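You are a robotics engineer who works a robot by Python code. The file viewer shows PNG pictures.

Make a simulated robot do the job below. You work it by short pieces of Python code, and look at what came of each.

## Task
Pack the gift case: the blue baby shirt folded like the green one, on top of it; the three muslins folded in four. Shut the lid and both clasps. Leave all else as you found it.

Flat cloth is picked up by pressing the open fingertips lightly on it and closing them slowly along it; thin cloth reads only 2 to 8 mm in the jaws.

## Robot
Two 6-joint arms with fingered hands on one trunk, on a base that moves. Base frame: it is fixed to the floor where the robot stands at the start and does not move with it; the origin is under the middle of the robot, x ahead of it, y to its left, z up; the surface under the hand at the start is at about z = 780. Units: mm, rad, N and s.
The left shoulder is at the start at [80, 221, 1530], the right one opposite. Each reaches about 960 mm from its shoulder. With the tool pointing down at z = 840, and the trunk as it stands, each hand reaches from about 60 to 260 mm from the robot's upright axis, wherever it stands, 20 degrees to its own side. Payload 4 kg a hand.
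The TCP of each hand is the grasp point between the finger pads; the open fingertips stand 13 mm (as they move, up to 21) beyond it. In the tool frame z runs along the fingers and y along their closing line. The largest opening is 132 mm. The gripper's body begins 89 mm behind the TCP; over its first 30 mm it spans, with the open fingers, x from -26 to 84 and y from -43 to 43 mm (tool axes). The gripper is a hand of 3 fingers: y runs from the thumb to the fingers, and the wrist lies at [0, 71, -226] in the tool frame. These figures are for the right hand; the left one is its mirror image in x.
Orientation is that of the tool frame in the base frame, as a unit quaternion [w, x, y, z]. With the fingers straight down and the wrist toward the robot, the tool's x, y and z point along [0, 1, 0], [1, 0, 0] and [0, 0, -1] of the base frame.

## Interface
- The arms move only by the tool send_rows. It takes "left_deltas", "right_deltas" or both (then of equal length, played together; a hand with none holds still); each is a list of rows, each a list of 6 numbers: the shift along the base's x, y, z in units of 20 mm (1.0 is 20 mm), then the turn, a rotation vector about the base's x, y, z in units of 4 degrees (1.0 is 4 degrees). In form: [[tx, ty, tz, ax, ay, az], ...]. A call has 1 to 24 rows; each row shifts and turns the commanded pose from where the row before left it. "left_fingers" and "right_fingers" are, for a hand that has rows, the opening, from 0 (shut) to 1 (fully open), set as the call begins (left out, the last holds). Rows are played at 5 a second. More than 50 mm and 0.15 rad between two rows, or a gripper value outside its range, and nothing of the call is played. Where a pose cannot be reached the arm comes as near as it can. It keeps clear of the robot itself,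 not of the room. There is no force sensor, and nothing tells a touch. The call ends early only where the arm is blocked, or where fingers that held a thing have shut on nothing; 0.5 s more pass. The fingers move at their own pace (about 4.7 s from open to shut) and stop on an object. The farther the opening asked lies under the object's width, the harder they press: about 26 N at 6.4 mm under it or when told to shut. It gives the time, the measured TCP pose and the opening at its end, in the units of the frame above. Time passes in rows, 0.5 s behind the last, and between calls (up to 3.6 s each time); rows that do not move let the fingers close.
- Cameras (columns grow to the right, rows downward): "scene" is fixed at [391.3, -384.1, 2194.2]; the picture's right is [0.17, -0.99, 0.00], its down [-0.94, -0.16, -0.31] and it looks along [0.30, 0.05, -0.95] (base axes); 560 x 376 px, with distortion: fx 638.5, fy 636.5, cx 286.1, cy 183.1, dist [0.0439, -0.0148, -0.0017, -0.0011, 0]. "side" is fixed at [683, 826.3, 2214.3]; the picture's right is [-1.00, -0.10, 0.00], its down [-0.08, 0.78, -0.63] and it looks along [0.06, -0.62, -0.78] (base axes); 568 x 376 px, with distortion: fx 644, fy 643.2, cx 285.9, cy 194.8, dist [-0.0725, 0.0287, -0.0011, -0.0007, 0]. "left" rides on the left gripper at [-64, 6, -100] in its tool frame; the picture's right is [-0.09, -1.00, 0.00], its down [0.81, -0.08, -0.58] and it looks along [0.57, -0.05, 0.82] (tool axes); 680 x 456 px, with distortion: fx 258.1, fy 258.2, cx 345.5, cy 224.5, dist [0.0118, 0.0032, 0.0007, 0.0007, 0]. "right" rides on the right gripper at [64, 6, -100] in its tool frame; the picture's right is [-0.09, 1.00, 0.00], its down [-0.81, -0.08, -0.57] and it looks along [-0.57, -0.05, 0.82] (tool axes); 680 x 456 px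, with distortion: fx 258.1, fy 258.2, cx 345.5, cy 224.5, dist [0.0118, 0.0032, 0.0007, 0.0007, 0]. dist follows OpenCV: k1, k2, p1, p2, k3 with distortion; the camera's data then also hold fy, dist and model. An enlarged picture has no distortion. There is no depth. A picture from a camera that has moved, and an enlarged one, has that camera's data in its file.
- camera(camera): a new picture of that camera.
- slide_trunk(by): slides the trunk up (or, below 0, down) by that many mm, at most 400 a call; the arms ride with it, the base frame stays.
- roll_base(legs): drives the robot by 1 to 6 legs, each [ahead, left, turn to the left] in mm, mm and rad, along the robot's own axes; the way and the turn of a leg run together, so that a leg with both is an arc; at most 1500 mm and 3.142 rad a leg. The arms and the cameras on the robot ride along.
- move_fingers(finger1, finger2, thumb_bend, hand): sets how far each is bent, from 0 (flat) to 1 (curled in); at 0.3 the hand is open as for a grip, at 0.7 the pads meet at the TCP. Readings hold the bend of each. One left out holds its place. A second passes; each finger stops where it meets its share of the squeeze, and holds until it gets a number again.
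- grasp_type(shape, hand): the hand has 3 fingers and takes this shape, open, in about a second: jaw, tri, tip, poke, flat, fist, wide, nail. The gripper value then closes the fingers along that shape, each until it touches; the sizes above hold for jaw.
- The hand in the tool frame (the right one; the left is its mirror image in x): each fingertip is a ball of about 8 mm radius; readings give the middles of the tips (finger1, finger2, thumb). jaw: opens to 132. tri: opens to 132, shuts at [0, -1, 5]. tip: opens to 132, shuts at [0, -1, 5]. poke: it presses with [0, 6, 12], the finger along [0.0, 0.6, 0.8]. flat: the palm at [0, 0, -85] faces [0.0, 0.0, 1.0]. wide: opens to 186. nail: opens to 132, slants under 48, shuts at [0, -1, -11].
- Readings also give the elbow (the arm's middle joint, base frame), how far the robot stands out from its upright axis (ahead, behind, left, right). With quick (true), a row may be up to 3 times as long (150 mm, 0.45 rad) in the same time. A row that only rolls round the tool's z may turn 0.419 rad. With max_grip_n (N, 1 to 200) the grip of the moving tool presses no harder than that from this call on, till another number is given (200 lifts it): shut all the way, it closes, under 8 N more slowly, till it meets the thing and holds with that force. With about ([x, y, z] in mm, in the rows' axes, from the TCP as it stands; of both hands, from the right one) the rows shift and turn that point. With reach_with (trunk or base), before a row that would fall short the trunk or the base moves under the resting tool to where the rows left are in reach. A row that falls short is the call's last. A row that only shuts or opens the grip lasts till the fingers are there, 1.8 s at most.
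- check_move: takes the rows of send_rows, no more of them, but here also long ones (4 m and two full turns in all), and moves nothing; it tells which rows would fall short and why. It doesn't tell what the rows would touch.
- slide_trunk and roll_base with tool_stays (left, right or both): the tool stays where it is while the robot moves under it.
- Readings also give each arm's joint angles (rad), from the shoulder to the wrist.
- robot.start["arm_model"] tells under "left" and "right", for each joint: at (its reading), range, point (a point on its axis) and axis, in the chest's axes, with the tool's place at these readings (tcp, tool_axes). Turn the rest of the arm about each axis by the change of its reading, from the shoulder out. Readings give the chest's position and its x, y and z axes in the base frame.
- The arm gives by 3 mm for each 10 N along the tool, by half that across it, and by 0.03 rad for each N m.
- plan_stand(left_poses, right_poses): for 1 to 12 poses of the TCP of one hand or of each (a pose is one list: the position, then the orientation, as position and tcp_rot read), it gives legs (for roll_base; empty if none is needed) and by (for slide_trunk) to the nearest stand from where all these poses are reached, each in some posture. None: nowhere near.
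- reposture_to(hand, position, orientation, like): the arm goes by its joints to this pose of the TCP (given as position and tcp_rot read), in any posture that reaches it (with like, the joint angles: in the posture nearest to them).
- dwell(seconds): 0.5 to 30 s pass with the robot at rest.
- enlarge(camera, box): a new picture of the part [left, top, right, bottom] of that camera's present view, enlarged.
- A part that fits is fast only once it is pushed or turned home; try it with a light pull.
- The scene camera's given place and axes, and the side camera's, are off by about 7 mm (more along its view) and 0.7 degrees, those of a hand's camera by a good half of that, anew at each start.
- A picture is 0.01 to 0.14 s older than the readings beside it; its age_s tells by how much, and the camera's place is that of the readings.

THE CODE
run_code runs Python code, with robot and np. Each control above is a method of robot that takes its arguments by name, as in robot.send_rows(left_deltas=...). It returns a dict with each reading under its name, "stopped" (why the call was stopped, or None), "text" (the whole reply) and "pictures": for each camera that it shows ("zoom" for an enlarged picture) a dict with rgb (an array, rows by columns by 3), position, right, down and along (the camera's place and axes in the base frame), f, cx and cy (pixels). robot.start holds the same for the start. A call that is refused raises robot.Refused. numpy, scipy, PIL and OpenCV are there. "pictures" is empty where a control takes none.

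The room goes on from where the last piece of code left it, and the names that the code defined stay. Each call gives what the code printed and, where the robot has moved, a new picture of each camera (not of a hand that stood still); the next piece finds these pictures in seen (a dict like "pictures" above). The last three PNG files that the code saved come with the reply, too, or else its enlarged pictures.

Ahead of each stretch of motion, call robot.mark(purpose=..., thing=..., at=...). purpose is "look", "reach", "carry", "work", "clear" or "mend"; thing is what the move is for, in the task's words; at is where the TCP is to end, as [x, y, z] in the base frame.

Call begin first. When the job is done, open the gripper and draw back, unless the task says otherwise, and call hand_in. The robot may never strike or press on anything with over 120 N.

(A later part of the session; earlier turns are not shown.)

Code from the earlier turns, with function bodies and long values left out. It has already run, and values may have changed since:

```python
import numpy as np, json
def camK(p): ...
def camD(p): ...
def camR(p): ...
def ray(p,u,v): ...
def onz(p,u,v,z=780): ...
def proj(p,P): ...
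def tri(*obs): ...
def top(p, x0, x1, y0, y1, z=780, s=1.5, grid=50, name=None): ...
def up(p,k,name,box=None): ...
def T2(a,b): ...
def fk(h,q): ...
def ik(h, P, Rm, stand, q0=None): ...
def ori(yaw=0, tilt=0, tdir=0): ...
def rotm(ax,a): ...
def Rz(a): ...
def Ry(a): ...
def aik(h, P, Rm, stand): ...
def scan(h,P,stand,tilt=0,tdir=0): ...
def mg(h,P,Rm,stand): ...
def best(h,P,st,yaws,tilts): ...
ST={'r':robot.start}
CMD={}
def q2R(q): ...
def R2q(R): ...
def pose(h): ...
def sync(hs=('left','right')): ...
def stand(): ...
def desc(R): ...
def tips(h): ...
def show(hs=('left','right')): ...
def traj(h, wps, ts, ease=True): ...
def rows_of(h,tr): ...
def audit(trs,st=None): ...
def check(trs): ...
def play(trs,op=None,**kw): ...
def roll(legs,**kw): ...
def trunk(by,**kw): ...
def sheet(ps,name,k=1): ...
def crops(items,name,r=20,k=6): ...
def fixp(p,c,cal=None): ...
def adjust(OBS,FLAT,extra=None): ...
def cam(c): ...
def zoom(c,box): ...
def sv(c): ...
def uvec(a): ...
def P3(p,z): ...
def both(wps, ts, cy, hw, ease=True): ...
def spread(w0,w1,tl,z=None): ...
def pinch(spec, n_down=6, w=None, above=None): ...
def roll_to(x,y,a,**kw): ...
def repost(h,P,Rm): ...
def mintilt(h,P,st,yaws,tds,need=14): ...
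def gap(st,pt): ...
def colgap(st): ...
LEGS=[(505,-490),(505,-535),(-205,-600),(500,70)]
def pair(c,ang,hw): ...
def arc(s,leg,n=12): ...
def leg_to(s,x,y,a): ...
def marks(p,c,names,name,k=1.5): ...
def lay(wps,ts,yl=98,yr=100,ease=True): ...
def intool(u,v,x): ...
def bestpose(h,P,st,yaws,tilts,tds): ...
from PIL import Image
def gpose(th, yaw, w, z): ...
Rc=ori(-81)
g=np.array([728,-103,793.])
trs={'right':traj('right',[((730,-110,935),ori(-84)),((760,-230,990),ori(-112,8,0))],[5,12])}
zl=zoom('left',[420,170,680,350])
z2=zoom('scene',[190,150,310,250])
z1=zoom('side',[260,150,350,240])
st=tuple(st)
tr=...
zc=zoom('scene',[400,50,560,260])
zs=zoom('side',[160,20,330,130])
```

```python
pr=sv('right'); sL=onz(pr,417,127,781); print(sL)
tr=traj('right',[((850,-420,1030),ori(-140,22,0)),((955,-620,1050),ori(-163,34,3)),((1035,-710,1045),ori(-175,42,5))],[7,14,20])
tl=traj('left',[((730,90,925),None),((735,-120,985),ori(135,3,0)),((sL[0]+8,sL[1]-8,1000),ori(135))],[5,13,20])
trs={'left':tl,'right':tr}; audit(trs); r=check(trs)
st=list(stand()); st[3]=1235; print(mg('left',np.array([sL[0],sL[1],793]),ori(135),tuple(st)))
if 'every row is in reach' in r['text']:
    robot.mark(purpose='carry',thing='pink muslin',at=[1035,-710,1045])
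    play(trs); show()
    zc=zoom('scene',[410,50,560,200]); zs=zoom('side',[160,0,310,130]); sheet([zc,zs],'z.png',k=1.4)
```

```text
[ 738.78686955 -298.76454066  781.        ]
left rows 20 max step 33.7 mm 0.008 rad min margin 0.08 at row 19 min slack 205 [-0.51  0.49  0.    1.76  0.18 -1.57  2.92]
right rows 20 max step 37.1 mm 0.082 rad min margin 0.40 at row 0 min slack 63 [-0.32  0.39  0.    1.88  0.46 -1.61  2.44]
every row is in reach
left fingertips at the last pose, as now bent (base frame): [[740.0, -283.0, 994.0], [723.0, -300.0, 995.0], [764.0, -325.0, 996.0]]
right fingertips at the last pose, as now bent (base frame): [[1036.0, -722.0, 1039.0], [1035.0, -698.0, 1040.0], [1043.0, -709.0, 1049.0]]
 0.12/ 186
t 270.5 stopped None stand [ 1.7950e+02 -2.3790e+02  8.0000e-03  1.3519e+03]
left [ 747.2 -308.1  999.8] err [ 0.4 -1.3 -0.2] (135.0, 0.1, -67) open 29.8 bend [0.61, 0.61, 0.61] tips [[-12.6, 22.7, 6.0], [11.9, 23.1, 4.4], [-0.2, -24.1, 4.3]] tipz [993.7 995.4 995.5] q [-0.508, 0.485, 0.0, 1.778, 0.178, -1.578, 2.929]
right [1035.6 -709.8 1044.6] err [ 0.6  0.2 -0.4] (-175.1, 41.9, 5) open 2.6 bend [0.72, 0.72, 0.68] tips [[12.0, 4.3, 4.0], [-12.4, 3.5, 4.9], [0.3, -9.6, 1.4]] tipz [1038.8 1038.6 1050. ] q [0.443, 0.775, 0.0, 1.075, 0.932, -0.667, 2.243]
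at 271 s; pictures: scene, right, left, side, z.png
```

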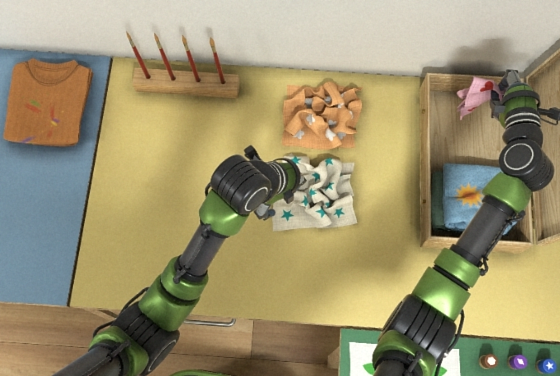

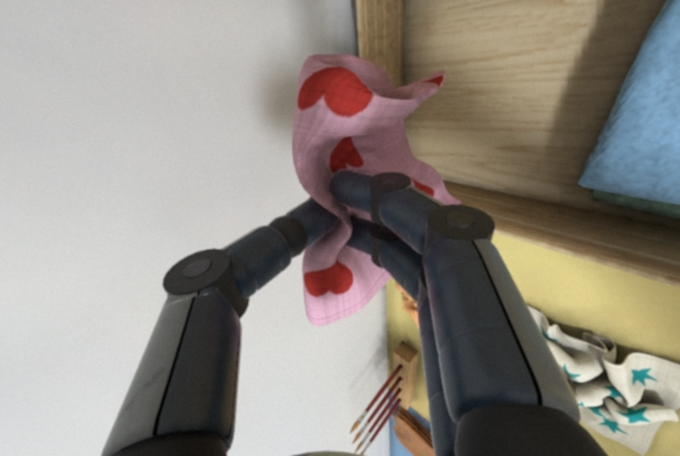

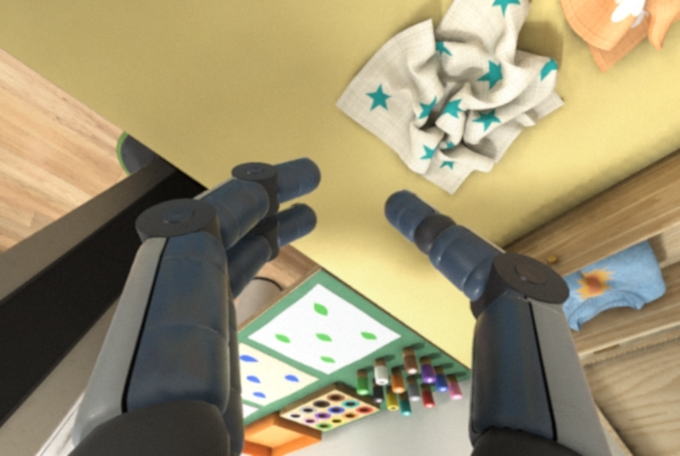

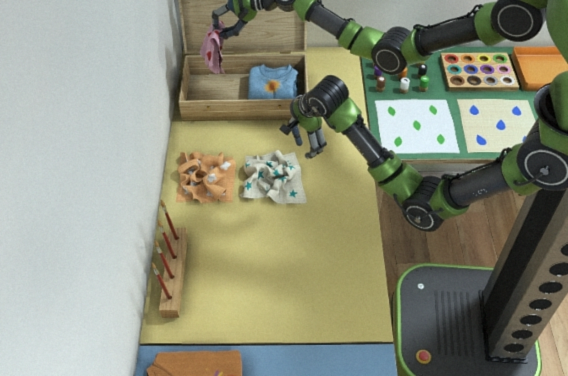

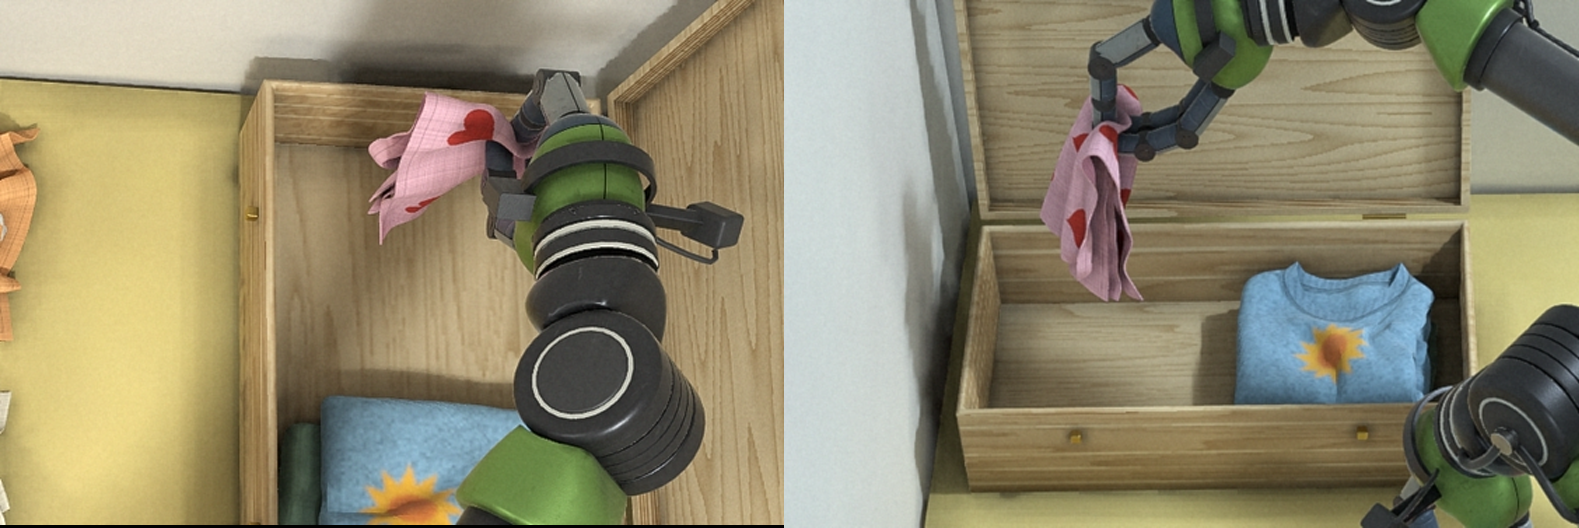

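```python
pr=sv('right')
k=1.4
print('C1',tri((zc,381/k,243/k),(zs,359/k,300/k)))
print('C2',tri((zc,368/k,213/k),(zs,325/k,300/k)))
print('bulge',tri((zc,370/k,150/k),(zs,257/k,220/k)))
print('top-left',tri((zc,426/k,92/k),(zs,303/k,150/k)))
for z in (890,900,910,920,930): print(z,onz(pr,444,72,z).round(0))
zs2=zoom('side',[190,20,250,80]); zr=zoom('right',[270,30,500,250]); sheet([zs2,zr],'z.png',k=1.4)
for s in ((179.5,-238,0.008),(185,-300,0.0),(180,-380,-0.28)):
  for cz in (1230,1150,1080):
    print(s,cz,[(t,mg('right',np.array([1085,-710,925.]),ori(-175,t,5),s+(cz,)),mg('right',np.array([1020,-710,830.]),ori(-175,t,5),s+(cz,))) for t in (10,20,30)])
print(ST['r']['trunk travel left (down, up)'])
```

```text
C1 (array([1018.4, -663.6,  917.5]), [0.5, 0.5])
C2 (array([1039.5, -654.2,  921.3]), [3.1, 3.1])
bulge (array([1065.5, -642. ,  992.3]), [21.6, 21.6])
top-left (array([1043.8, -648.8, 1065.7]), [0.5, 0.5])
890 [1067. -747.  890.]
900 [1062. -748.  900.]
910 [1058. -750.  910.]
920 [1054. -751.  920.]
930 [1049. -753.  930.]
(179.5, -238, 0.008) 1230 [(10, '-1.00/ -46', '-1.00/  -5'), (20, '-1.00/ -18', ' 0.63/  19'), (30, ' 0.38/   4', ' 0.79/  35')]
(179.5, -238, 0.008) 1150 [(10, '-1.00/ -40', ' 0.45/  12'), (20, '-1.00/ -10', ' 0.48/  39'), (30, ' 0.58/  16', ' 0.57/  59')]
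(179.5, -238, 0.008) 1080 [(10, '-1.00/ -42', ' 0.37/  20'), (20, '-1.00/  -9', ' 0.39/  49'), (30, ' 0.48/  19', ' 0.45/  72')]
(185, -300, 0.0) 1230 [(10, '-1.00/ -23', ' 0.39/  19'), (20, ' 0.43/   6', ' 0.45/  43'), (30, ' 0.52/  28', ' 0.59/  60')]
(185, -300, 0.0) 1150 [(10, '-1.00/ -17', ' 0.29/  36'), (20, ' 0.35/  14', ' 0.33/  64'), (30, ' 0.38/  40', ' 0.41/  85')]
(185, -300, 0.0) 1080 [(10, '-1.00/ -19', ' 0.24/  44'), (20, ' 0.30/  15', ' 0.27/  74'), (30, ' 0.31/  44', ' 0.32/  99')]
(180, -380, -0.28) 1230 [(10, '-1.00/ -72', '-1.00/ -26'), (20, '-1.00/ -41', ' 0.24/   0'), (30, '-1.00/ -17', ' 0.52/  19')]
(180, -380, -0.28) 1150 [(10, '-1.00/ -66', '-1.00/ -10'), (20, '-1.00/ -33', ' 0.23/  20'), (30, '-1.00/  -5', ' 0.29/  43')]
(180, -380, -0.28) 1080 [(10, '-1.00/ -68', '-1.00/  -3'), (20, '-1.00/ -33', ' 0.17/  30'), (30, '-1.00/  -2', ' 0.20/  56')]
[-605.0, 235.0]
at 271 s; pictures: z.png
```

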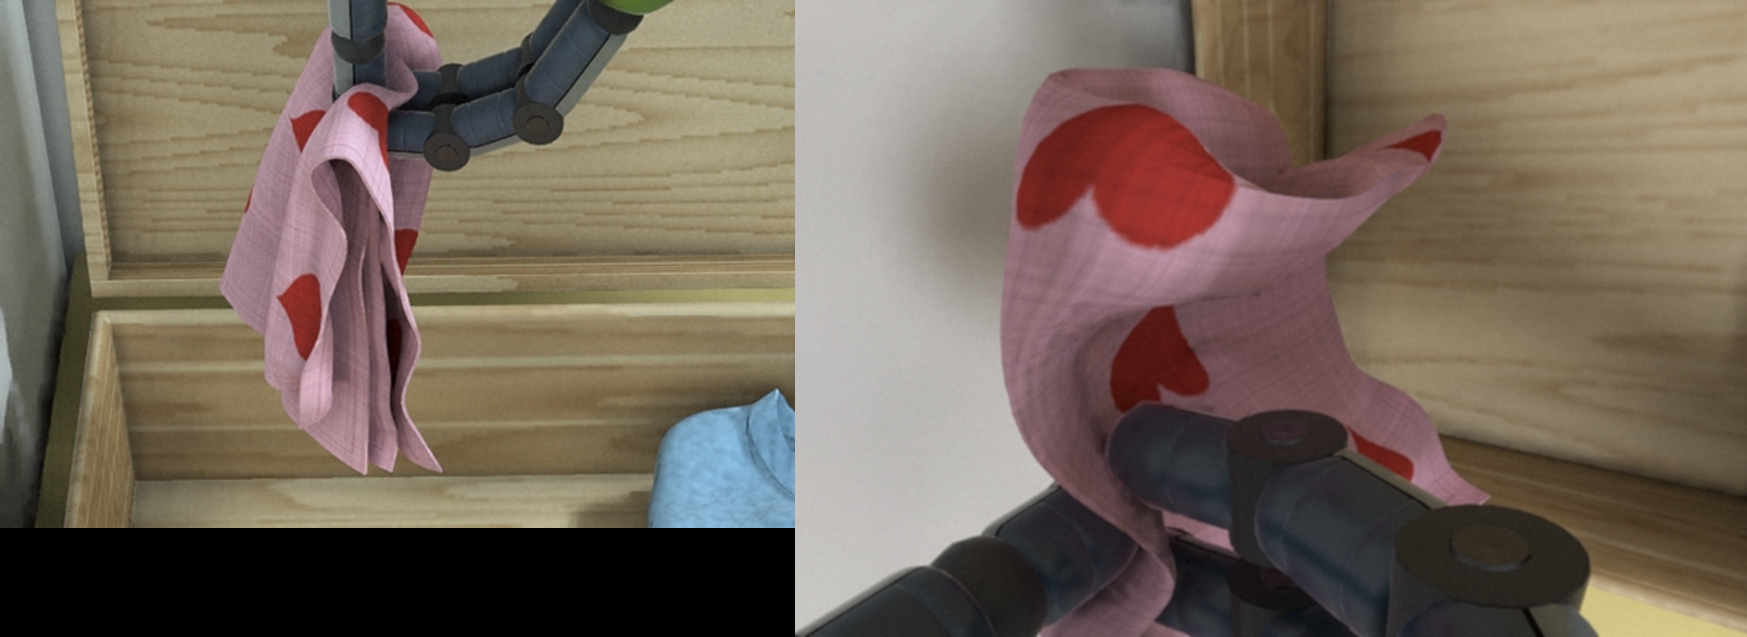

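```python
print(LEGS)
for s in ((179.5,-238,0.008),(180,-300,0.008),(180,-330,0.008),(180,-350,0.008)):
    S=s+(1235,)
    print(s,[round(float(gap(s,p))) for p in (LEGS.values() if isinstance(LEGS,dict) else LEGS)],colgap(s))
    print('  case',[(t,mg('right',np.array([1085,-710,920.]),ori(-175,t,5),S),mg('right',np.array([1020,-710,830.]),ori(-175,t,5),S)) for t in (20,25,30)])
    print('  star',mg('left',np.array([750,-310,792.]),ori(135),S),mg('right',np.array([795,-470,792.]),ori(-135),S),'hang',[(x,mg('left',np.array([x,s[1]+112,1050.]),ori(135,20),S)) for x in (680,720,760)])
    print('  orange',[(t,mg('left',np.array([960,-295,792.]),ori(140,t,-15),S),mg('right',np.array([975,-440,792.]),ori(-140,t,15),S)) for t in (0,8,15)])
```

```text
[(505, -490), (505, -535), (-205, -600), (500, 70)]
(179.5, -238, 0.008) [69, 98, 185, 102] 166.23897669069737
  case [(20, '-1.00/ -20', ' 0.61/  17'), (25, '-1.00/  -8', ' 0.72/  26'), (30, ' 0.31/   2', ' 0.78/  33')]
  star  0.12/ 172  0.44/ 188 hang [(680, ' 0.02/ 418'), (720, ' 0.09/ 378'), (760, ' 0.16/ 339')]
  orange [(0, '-1.00/  -1', ' 0.69/  27'), (8, ' 0.34/  25', ' 0.73/  51'), (15, ' 0.36/  44', ' 0.79/  69')]
(180, -300, 0.008) [41, 59, 145, 150] 104.55697669069738
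  case [(20, ' 0.27/   1', ' 0.47/  38'), (25, ' 0.52/  13', ' 0.53/  48'), (30, ' 0.56/  23', ' 0.61/  55')]
  star  0.21/ 197  0.49/ 192 hang [(680, ' 0.02/ 418'), (720, ' 0.09/ 379'), (760, ' 0.16/ 339')]
  orange [(0, ' 0.40/  17', ' 0.60/  27'), (8, ' 0.42/  43', ' 0.64/  52'), (15, ' 0.45/  62', ' 0.69/  70')]
(180, -330, 0.008) [35, 46, 129, 175] 74.73697669069738
  case [(20, ' 0.40/   9', ' 0.39/  47'), (25, ' 0.42/  21', ' 0.45/  56'), (30, ' 0.47/  31', ' 0.52/  64')]
  star  0.26/ 206  0.49/ 191 hang [(680, ' 0.02/ 418'), (720, ' 0.09/ 379'), (760, ' 0.16/ 339')]
  orange [(0, ' 0.44/  24', ' 0.56/  25'), (8, ' 0.46/  50', ' 0.59/  50'), (15, ' 0.50/  69', ' 0.64/  69')]
(180, -350, 0.008) [34, 39, 120, 193] 54.85697669069738
  case [(20, ' 0.34/  13', ' 0.34/  52'), (25, ' 0.36/  25', ' 0.39/  61'), (30, ' 0.41/  36', ' 0.46/  69')]
  star  0.29/ 212  0.46/ 189 hang [(680, ' 0.02/ 418'), (720, ' 0.09/ 379'), (760, ' 0.16/ 339')]
  orange [(0, ' 0.46/  28', ' 0.53/  23'), (8, ' 0.49/  53', ' 0.56/  48'), (15, ' 0.53/  72', ' 0.61/  67')]
at 271 s; pictures: none, as the robot has not moved
```

```python
robot.mark(purpose='carry',thing='pink muslin',at=[1080,-710,940])
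roll([[-2.,-80.,0.]],tool_stays='both'); show()
trs={'right':traj('right',[((1078,-710,1058),ori(-175,23,5))],[6])}; audit(trs); r=check(trs)
if 'every row is in reach' in r['text']:
    play(trs); trunk(-115); show()
    zc=zoom('scene',[410,50,560,200]); zs=zoom('side',[165,20,285,120]); sheet([zc,zs],'z.png',k=1.4)
```

```text
t 273.6 stopped None stand [ 1.8150e+02 -3.2010e+02  8.0000e-03  1.3519e+03]
left [ 747.9 -306.7 1000.3] err [0. 0. 0.] (135.2, 0.1, -67) open 29.8 bend [0.61, 0.61, 0.61] tips [[-12.6, 22.7, 6.0], [11.9, 23.1, 4.4], [-0.2, -24.1, 4.3]] tipz [994.2 995.9 996. ] q [-0.356, 0.417, 0.0, 1.895, 0.274, -1.653, 2.826]
right [1036.7 -708.2 1044.5] err [0. 0. 0.] (-174.8, 41.8, 5) open 2.6 bend [0.72, 0.72, 0.68] tips [[12.0, 4.3, 4.0], [-12.4, 3.5, 4.9], [0.3, -9.6, 1.4]] tipz [1038.7 1038.5 1049.9] q [0.321, 0.686, 0.0, 1.237, 0.719, -0.632, 2.461]
right rows 6 max step 8.7 mm 0.066 rad min margin 0.37 at row 5 min slack 25 [ 0.28  1.05  0.    0.74  0.46 -0.77  2.63]
every row is in reach
right fingertips at the last pose, as now bent (base frame): [[1077.0, -723.0, 1053.0], [1076.0, -699.0, 1053.0], [1087.0, -710.0, 1060.0]]
t 278.4 stopped None stand [ 1.8150e+02 -3.2000e+02  8.0000e-03  1.2374e+03]
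left [ 747.9 -306.6  886.1] err [0. 0. 0.] (135.2, 0.3, -41) open 29.8 bend [0.61, 0.61, 0.61] tips [[-12.6, 22.7, 6.0], [11.9, 23.1, 4.4], [-0.2, -24.1, 4.3]] tipz [880.  881.6 881.9] q [-0.356, 0.417, 0.0, 1.895, 0.274, -1.653, 2.826]
right [1077.3 -710.7  943.5] err [0. 0. 0.] (-175.0, 23.2, 5) open 2.6 bend [0.72, 0.72, 0.68] tips [[12.0, 4.3, 4.0], [-12.4, 3.5, 4.9], [0.3, -9.6, 1.4]] tipz [938.1 937.6 946. ] q [0.278, 1.052, 0.0, 0.75, 0.464, -0.777, 2.632]
at 279 s; pictures: scene, right, left, side, z.png
```

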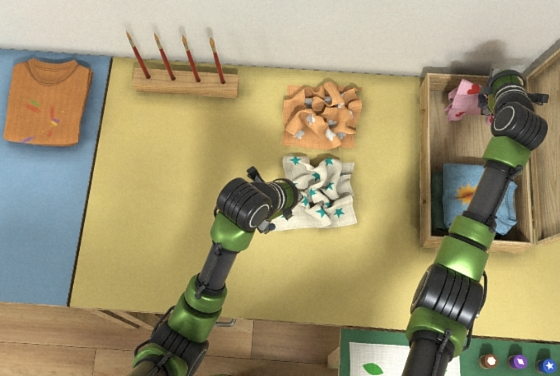

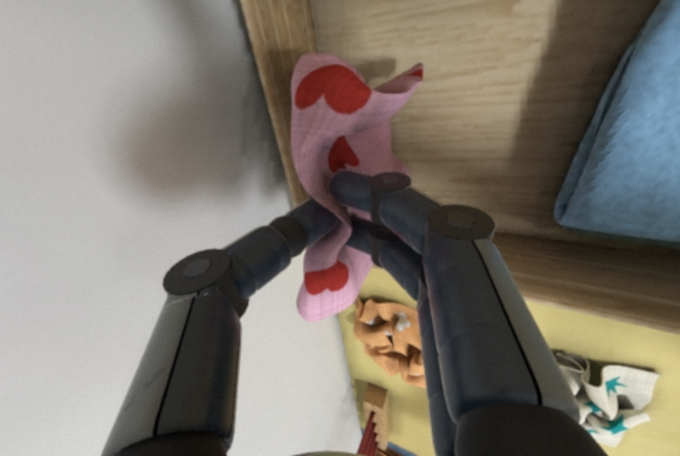

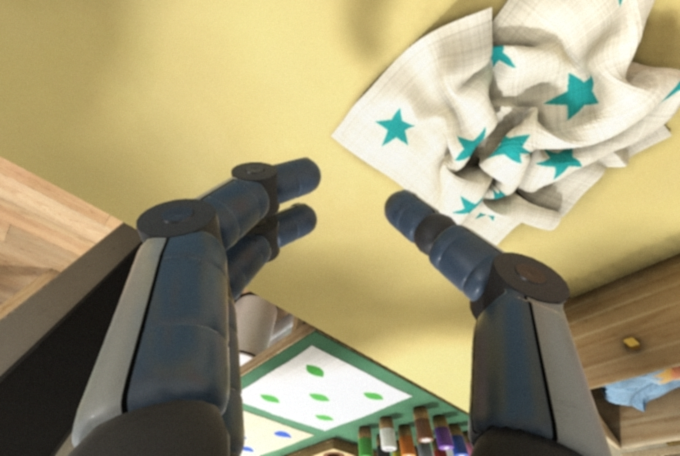

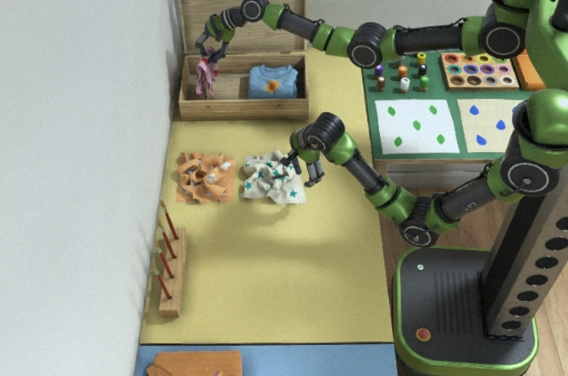

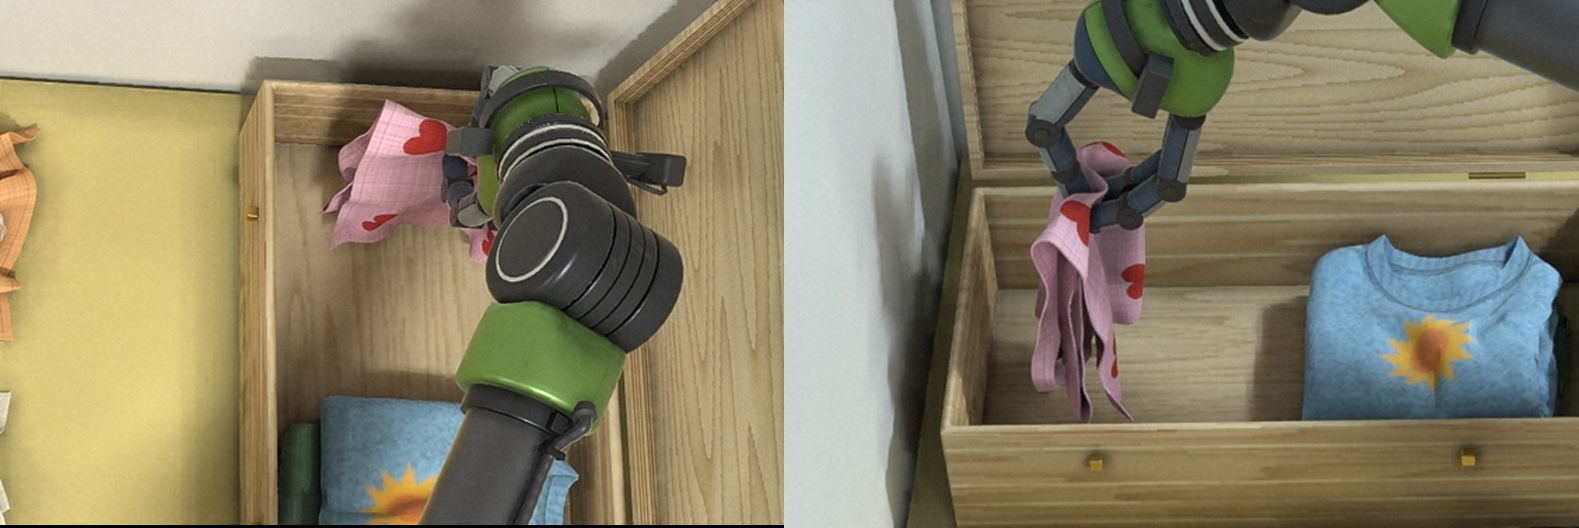

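```python
s=stand()
for cz in (1237,1195,1150,1100):
    print(cz,[(t,mg('right',np.array([1095,-710,815.]),ori(-175,t,5),s[:3]+(cz,)),mg('right',np.array([1128,-707,812.]),ori(-175,t,5),s[:3]+(cz,))) for t in (25,30,35,40)])
pr=sv('right')
print('pile far-front corner',tri((pr,556,217),(zc,324/1.4,398/1.4)))
print('floor corner far-back', [onz(pr,316,52,z).round(0) for z in (783,790)])
print('floor far-front', [onz(zc,280/1.4,143/1.4,z).round(0) for z in (783,790)], 'side far-back floor',[onz(zs,(998-784)/1.4,285/1.4,z).round(0) for z in (783,790)])
top(pr,900,1200,-860,-560,z=786,s=2.2,grid=20,name='t.png')
```

```text
1237 [(25, '-1.00/ -19', '-1.00/ -49'), (30, '-1.00/ -11', '-1.00/ -41'), (35, '-1.00/  -5', '-1.00/ -35'), (40, '-1.00/  -2', '-1.00/ -31')]
1195 [(25, '-1.00/  -6', '-1.00/ -36'), (30, ' 0.37/   3', '-1.00/ -27'), (35, ' 0.51/  10', '-1.00/ -20'), (40, ' 0.58/  14', '-1.00/ -15')]
1150 [(25, ' 0.43/   6', '-1.00/ -25'), (30, ' 0.60/  16', '-1.00/ -15'), (35, ' 0.68/  24', '-1.00/  -7'), (40, ' 0.75/  29', '-1.00/  -1')]
1100 [(25, ' 0.43/  15', '-1.00/ -16'), (30, ' 0.46/  26', '-1.00/  -5'), (35, ' 0.52/  36', ' 0.40/   5'), (40, ' 0.61/  43', ' 0.54/  12')]
pile far-front corner (array([ 952.5, -658.9,  813.6]), [0.1, 0.1])
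floor corner far-back [array([1171., -763.,  783.]), array([1167., -763.,  790.])]
floor far-front [array([1149., -617.,  783.]), array([1145., -616.,  790.])] side far-back floor [array([1172., -806.,  783.]), array([1169., -798.,  790.])]
at 279 s; pictures: t.png
```

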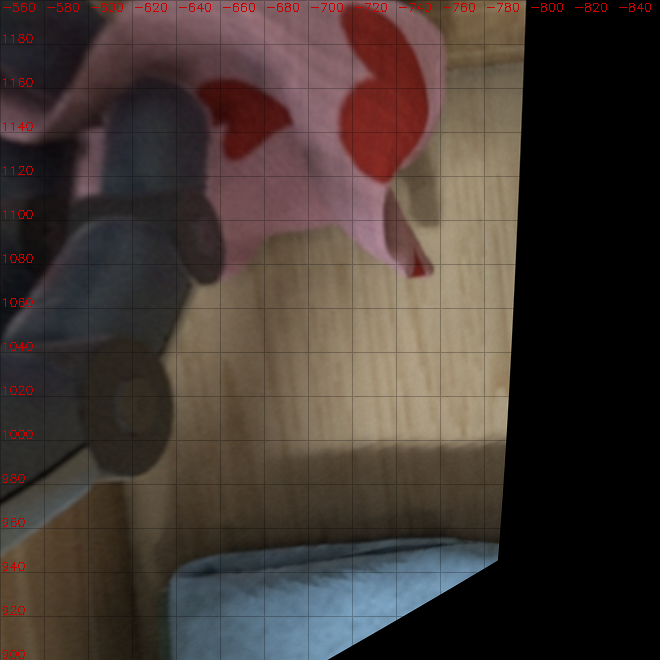

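```python
S=stand()[:3]+(1127,)
print('left margin',mg('left',*CMD['left'],S))
t0=traj('right',[((920,-722,972),ori(-175,23,5))],[7]); audit({'right':t0})
keep=CMD['right']; CMD['right']=t0[-1]
t1=traj('right',[((948,-720,938),None),((992,-716,912),ori(-175,25,5)),((1042,-712,866),ori(-175,29,5))],[3,7,12]); audit({'right':t1},S); CMD['right']=keep
```

```text
left margin  0.10/ 257
right rows 7 max step 26.7 mm 0.001 rad min margin 0.23 at row 6 min slack 39 [ 0.38  0.64  0.    1.63  0.43 -1.24  2.78]
right rows 12 max step 16.6 mm 0.015 rad min margin 0.14 at row 0 min slack 78 [ 0.38  0.82  0.    1.64  0.41 -1.42  2.86]
at 279 s; pictures: none, as the robot has not moved
```

```python
robot.mark(purpose='carry',thing='pink muslin',at=[1085,-709,816])
play({'right':t0}); trunk(-110,tool_stays='both')
t1=traj('right',[((948,-720,938),ori(-175,23,5)),((992,-716,912),ori(-175,25,5)),((1042,-712,866),ori(-175,29,5))],[3,7,12]); audit({'right':t1}); r=check({'right':t1})
if 'every row is in reach' in r['text']:
    play({'right':t1}); show()
    zc=zoom('scene',[410,50,560,200]); zs=zoom('side',[170,30,290,120]); sheet([zc,zs],'z.png',k=1.4)
```

```text
right rows 12 max step 16.9 mm 0.015 rad min margin 0.14 at row 0 min slack 78 [ 0.37  0.82  0.    1.64  0.4  -1.42  2.86]
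every row is in reach
right fingertips at the last pose, as now bent (base frame): [[1042.0, -724.0, 859.0], [1041.0, -700.0, 860.0], [1051.0, -711.0, 867.0]]
t 286.2 stopped None stand [ 1.815e+02 -3.200e+02  8.000e-03  1.129e+03]
left [ 747.6 -306.9  885.5] err [ 0.   0.1 -0.5] (135.2, 0.1, -67) open 29.8 bend [0.61, 0.61, 0.61] tips [[-12.6, 22.7, 6.0], [11.9, 23.1, 4.4], [-0.2, -24.1, 4.3]] tipz [879.4 881.1 881.2] q [-0.356, 0.616, 0.0, 1.957, 0.288, -1.902, 2.901]
right [1042.6 -711.6  864.4] err [ 0.6  0.4 -1.6] (-174.8, 28.9, 5) open 2.6 bend [0.72, 0.72, 0.68] tips [[12.0, 4.3, 4.0], [-12.4, 3.5, 4.9], [0.3, -9.6, 1.4]] tipz [858.8 858.4 867.8] q [0.305, 0.878, 0.0, 1.136, 0.475, -0.892, 2.683]
at 286 s; pictures: scene, right, side, z.png
```

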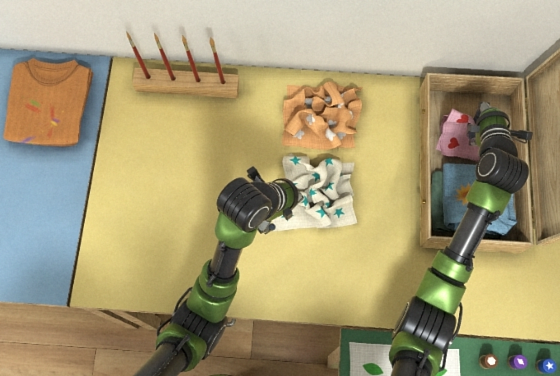

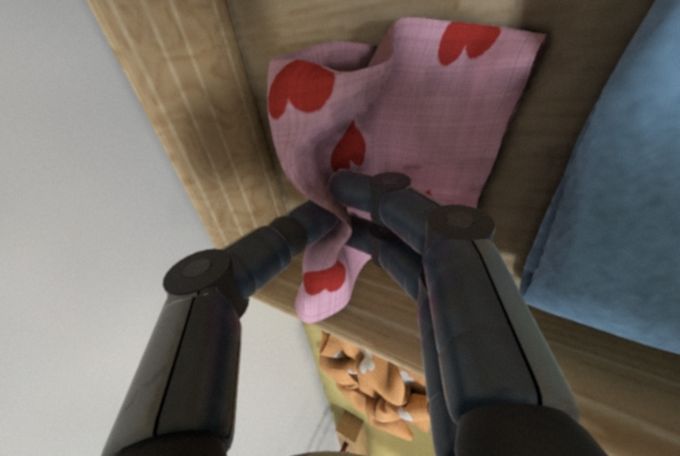

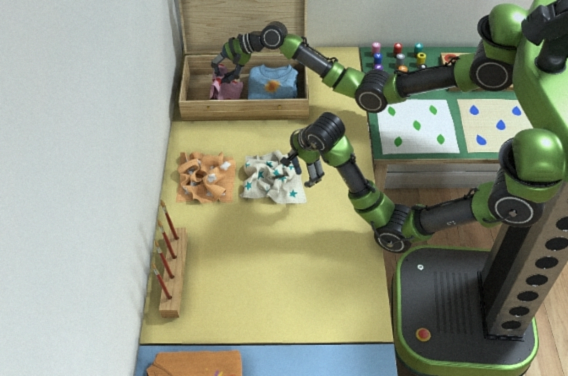

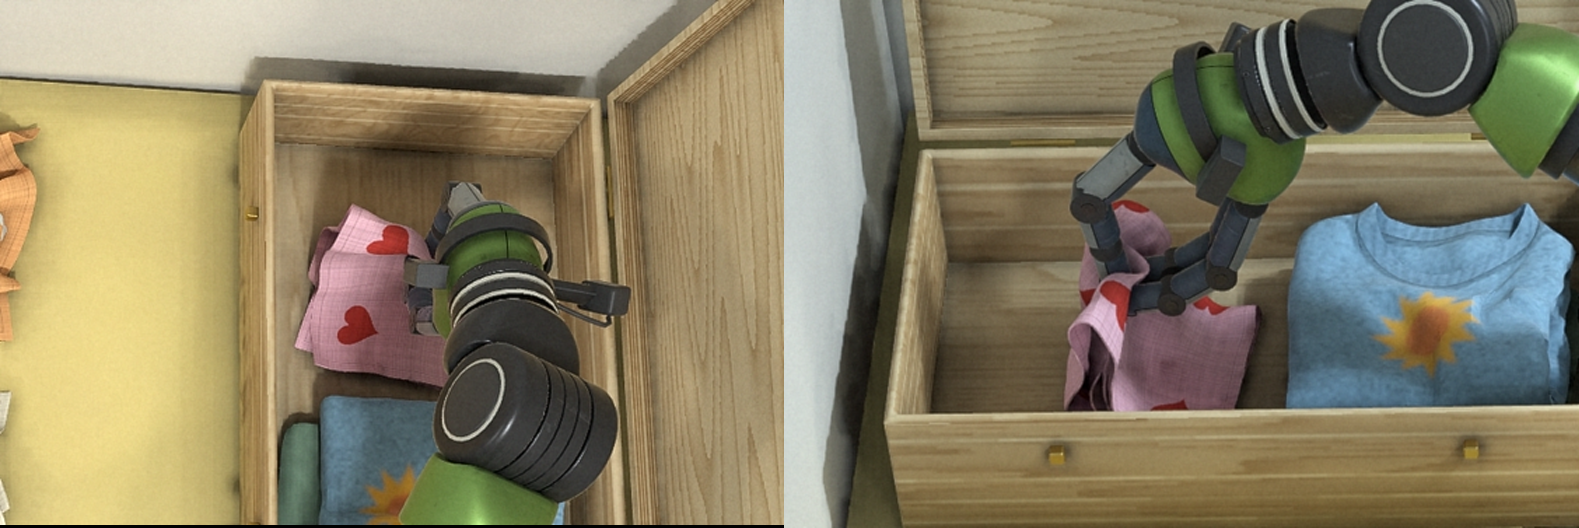

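```python
t1=traj('right',[((1076,-709,843),ori(-175,30,5)),((1100,-707,816),ori(-175,31,5))],[4,8]); audit({'right':t1}); r=check({'right':t1})
if 'every row is in reach' in r['text']:
    play({'right':t1}); show(['right'])
    zc=zoom('scene',[420,70,540,180]); zs=zoom('side',[175,40,275,110]); sheet([zc,zs],'z.png',k=1.4)
print([(x,t,mg('right',np.array([x,-705,812.]),ori(-175,t,5),stand())) for x in (1115,1125,1135) for t in (31,38)])
```

```text
right rows 8 max step 12.2 mm 0.005 rad min margin 0.32 at row 0 min slack 19 [ 0.3   0.88  0.    1.12  0.48 -0.87  2.68]
every row is in reach
right fingertips at the last pose, as now bent (base frame): [[1100.0, -719.0, 809.0], [1099.0, -695.0, 810.0], [1109.0, -706.0, 818.0]]
t 288.3 stopped None stand [ 1.815e+02 -3.200e+02  8.000e-03  1.129e+03]
right [1101.  -707.4  814.5] err [ 1.  -0.4 -1.5] (-175.3, 30.9, 5) open 2.6 bend [0.72, 0.72, 0.68] tips [[12.0, 4.3, 4.0], [-12.4, 3.5, 4.9], [0.3, -9.6, 1.4]] tipz [808.8 808.5 818.2] q [0.276, 1.044, 0.0, 0.644, 0.661, -0.567, 2.443]
[(1115, 31, ' 0.40/   4'), (1115, 38, ' 0.59/  15'), (1125, 31, '-1.00/  -5'), (1125, 38, ' 0.43/   6'), (1135, 31, '-1.00/ -15'), (1135, 38, '-1.00/  -4')]
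at 288 s; pictures: scene, right, side, z.png
```

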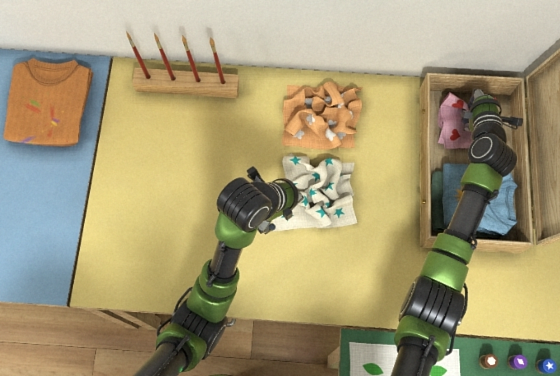

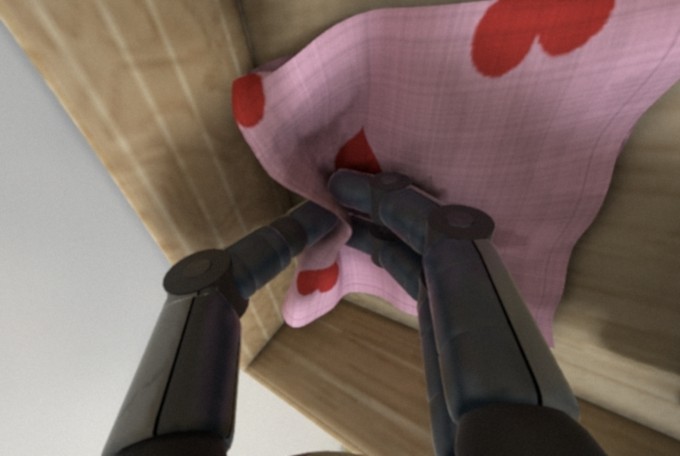

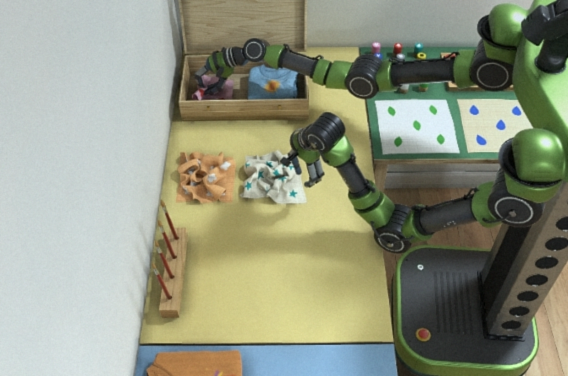

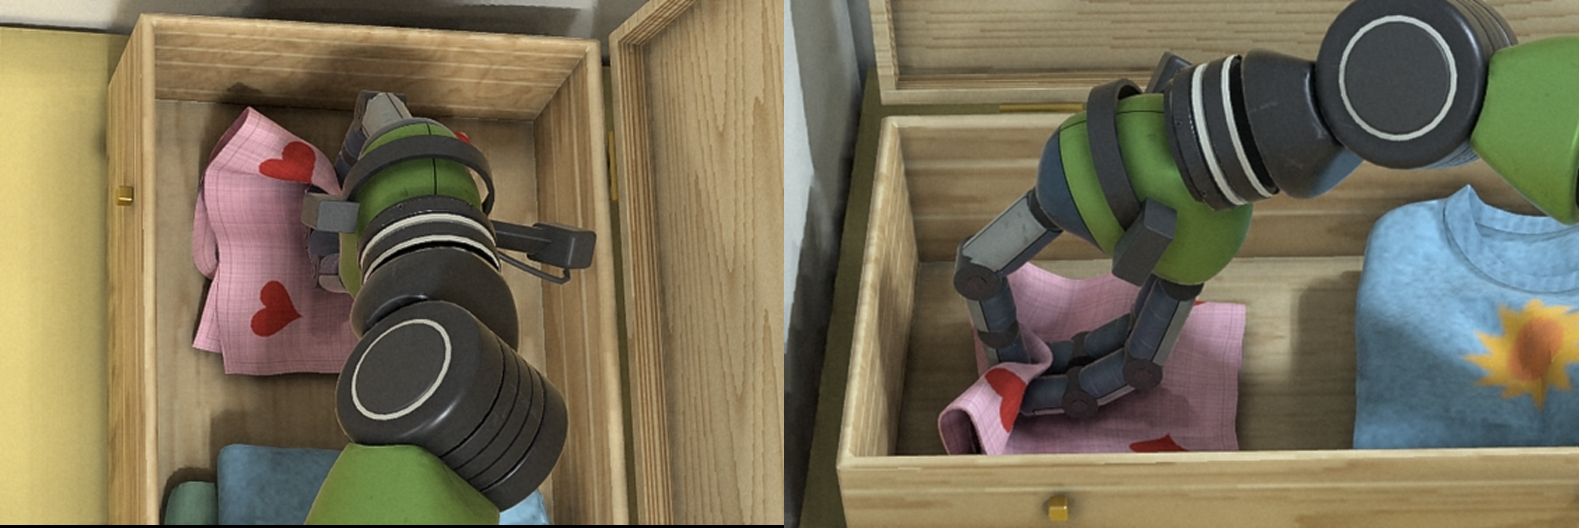

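```python
robot.mark(purpose='clear',thing='pink muslin',at=[1040,-690,940])
t1=traj('right',[((1106,-707,815),ori(-175,33,5)),((1113,-706,828),ori(-175,35,5)),((1108,-706,862),ori(-175,35,5)),((1040,-690,940),ori(-172,28,5))],[4,7,10,15],ease=False); audit({'right':t1}); r=check({'right':t1})
if 'every row is in reach' in r['text']:
    play({'right':t1},op={'right':24}); show(['right'])
    zc=zoom('scene',[420,70,540,180]); zs=zoom('side',[175,40,275,110]); sheet([zc,zs],'z.png',k=1.4)
```

```text
right rows 15 max step 27.3 mm 0.027 rad min margin 0.26 at row 14 min slack 15 [ 0.28  0.95  0.    1.22  0.42 -1.05  2.74]
every row is in reach
right fingertips at the last pose, as now bent (base frame): [[1040.0, -702.0, 934.0], [1038.0, -678.0, 933.0], [1049.0, -689.0, 941.0]]
t 291.7 stopped None stand [ 1.8150e+02 -3.2000e+02  8.0000e-03  1.1289e+03]
right [1040.4 -690.2  938.8] err [ 0.4 -0.2 -1.2] (-172.1, 28.1, 5) open 24.0 bend [0.63, 0.63, 0.63] tips [[11.9, 20.8, 4.3], [-12.2, 19.6, 4.3], [0.1, -21.5, 4.1]] tipz [925.5 925.5 945.3] q [0.276, 0.96, 0.0, 1.211, 0.424, -1.047, 2.74]
at 292 s; pictures: scene, right, side, z.png
```

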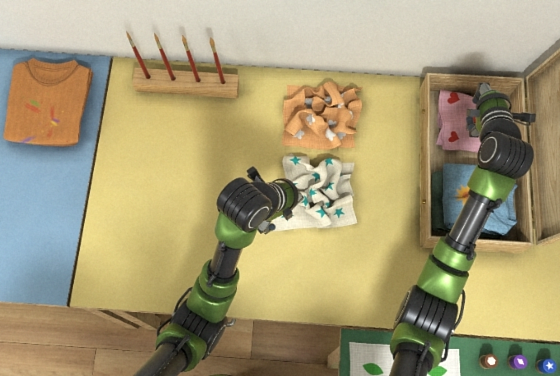

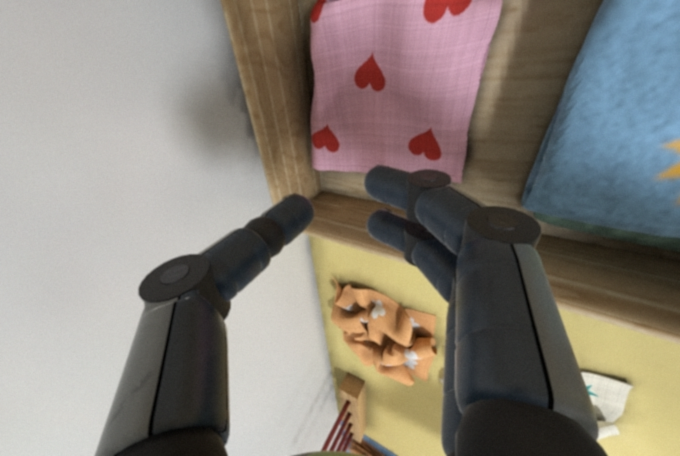

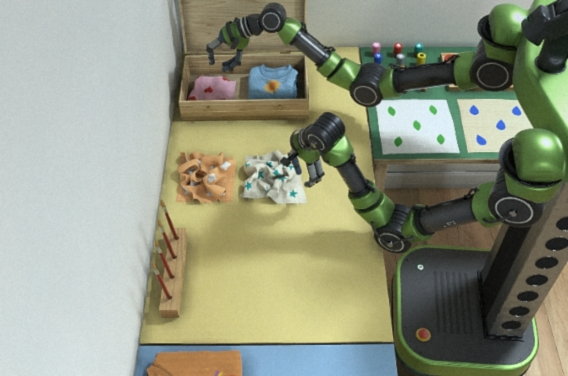

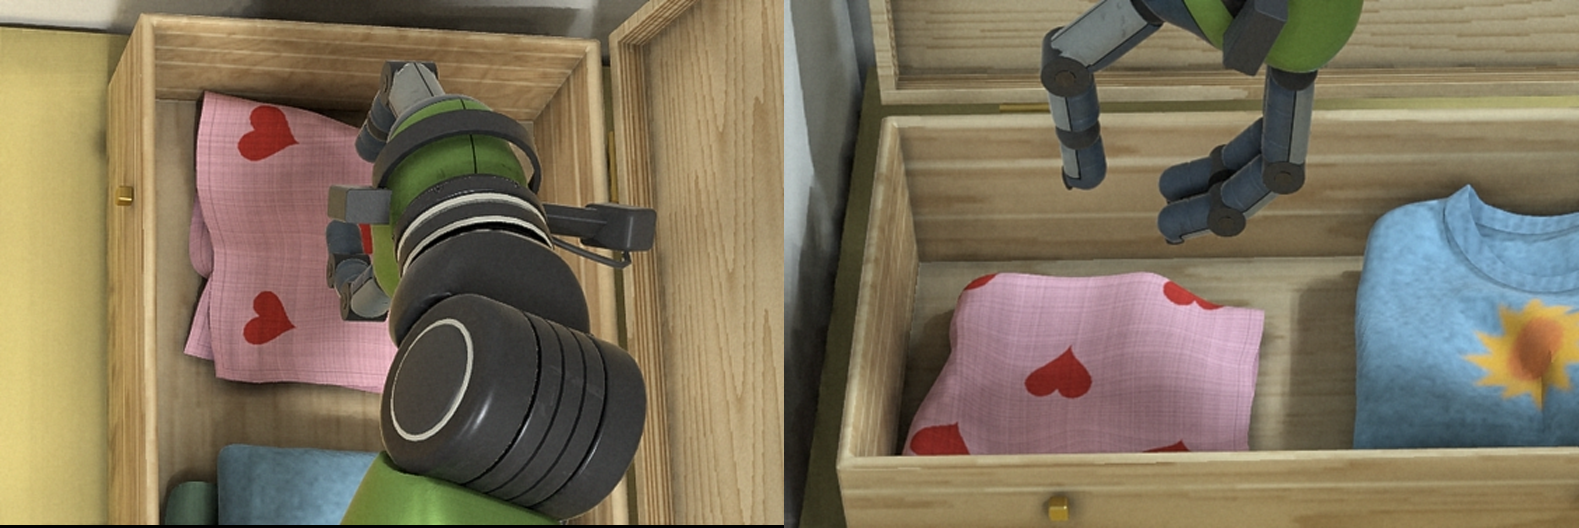

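```python
pl=cam('left'); zc=zoom('scene',[265,145,375,240]); zs=zoom('side',[235,140,325,215])
a=top(pl,710,950,-520,-270,z=781,s=2.2,grid=20); b=top(zc,710,950,-520,-270,z=781,s=2.2,grid=20); c=top(zs,710,950,-520,-270,z=781,s=2.2,grid=20)
Image.fromarray(np.concatenate([a,b,c],1)).save('t.png')
zl=zoom('left',[320,0,680,260]); sheet([zl,zc],'z.png',k=1.4)
```

```text
at 292 s; pictures: t.png, z.png
```

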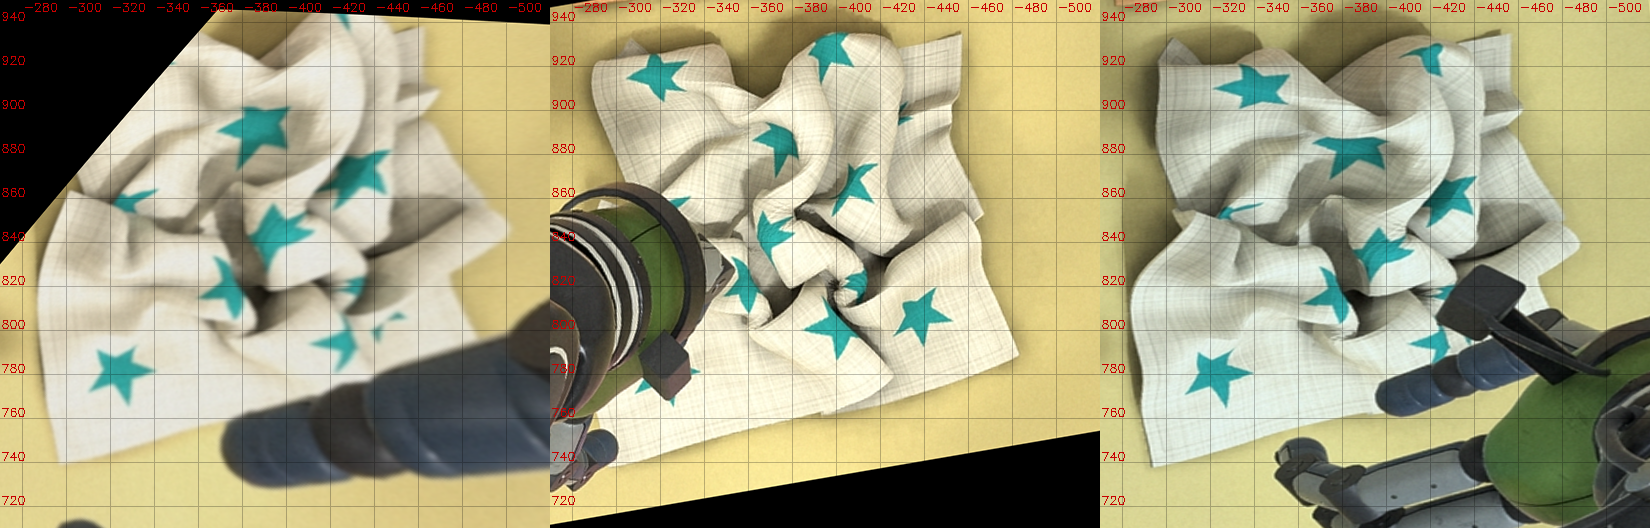

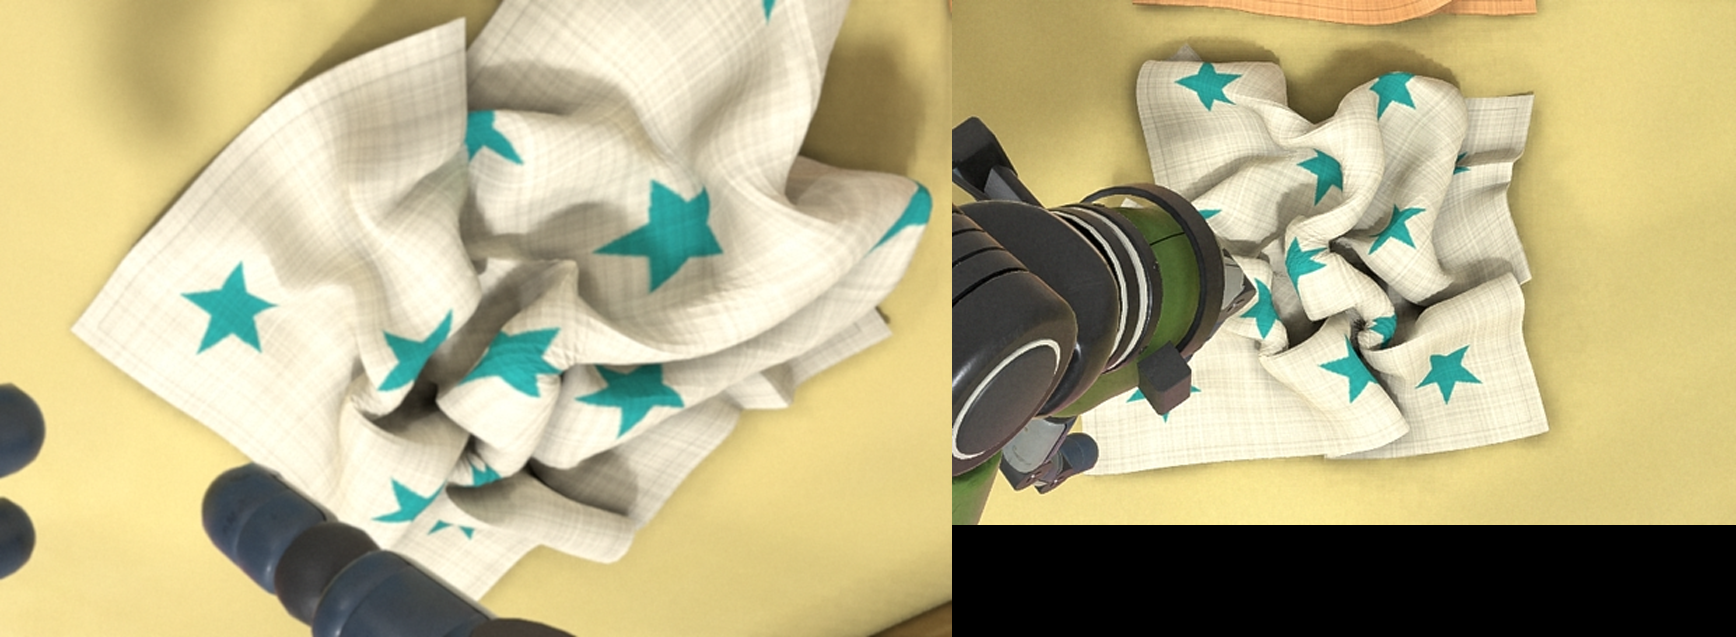

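```python
yl,yr=141,-118
gl=gpose((771.8,-318.8),yl,30,791.8); gr=gpose((806.7,-448.3),yr,30,791.8); print(gl,gr)
tr=traj('right',[((920,-580,935),ori(-148,14,5)),((815,-485,885),ori(-124,3,5)),(gr+[0,0,55],ori(yr))],[6,12,15])
tl=traj('left',[(CMD['left'][0],None),(gl+[0,0,55],ori(yl))],[8,15])
trs={'left':tl,'right':tr}; audit(trs); r=check(trs)
if 'every row is in reach' in r['text']:
    robot.mark(purpose='reach',thing='star muslin',at=[float(v) for v in gr])
    play(trs,op={'right':30}); show()
    pl=cam('left'); pr=cam('right')
    a=top(pl,710,850,-390,-270,z=781,s=3,grid=20); b=top(pr,740,880,-520,-400,z=781,s=3,grid=20); Image.fromarray(np.concatenate([a,b],1)).save('t.png')
    zc=zoom('scene',[420,70,540,180]); zs=zoom('side',[175,40,275,110]); sheet([zc,zs],'z.png',k=1.4)
```

```text
[ 753.53706991 -304.01097081  791.8       ] [ 795.66741827 -469.04926843  791.8       ]
left rows 15 max step 8.8 mm 0.016 rad min margin 0.07 at row 14 min slack 251 [-0.36  0.54  0.    1.93  0.21 -1.79  2.94]
right rows 15 max step 30.3 mm 0.086 rad min margin 0.07 at row 13 min slack 98 [-0.01  0.61  0.    1.82  0.64 -1.94  2.48]
every row is in reach
left fingertips at the last pose, as now bent (base frame): [[744.0, -280.0, 840.0], [728.0, -299.0, 841.0], [773.0, -319.0, 842.0]]
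right fingertips at the last pose, as now bent (base frame): [[797.0, -492.0, 841.0], [776.0, -481.0, 841.0], [806.0, -450.0, 842.0]]
t 295.6 stopped None stand [ 1.815e+02 -3.200e+02  8.000e-03  1.129e+03]
left [ 753.6 -303.3  846.1] err [ 0.1  0.7 -0.7] (141.0, 0.3, 142) open 29.8 bend [0.61, 0.61, 0.61] tips [[-12.6, 22.7, 6.0], [11.9, 23.1, 4.4], [-0.2, -24.1, 4.3]] tipz [840.2 841.8 841.7] q [-0.36, 0.545, 0.0, 1.932, 0.211, -1.799, 2.937]
right [ 795.5 -468.8  845.8] err [-0.2  0.2 -1. ] (-117.9, 0.1, -104) open 29.4 bend [0.61, 0.61, 0.61] tips [[12.0, 23.2, 5.2], [-12.2, 23.1, 4.9], [0.0, -23.7, 4.3]] tipz [840.7 840.9 841.5] q [-0.009, 0.606, 0.0, 1.812, 0.649, -1.948, 2.463]
at 296 s; pictures: scene, right, left, side, t.png, z.png
```

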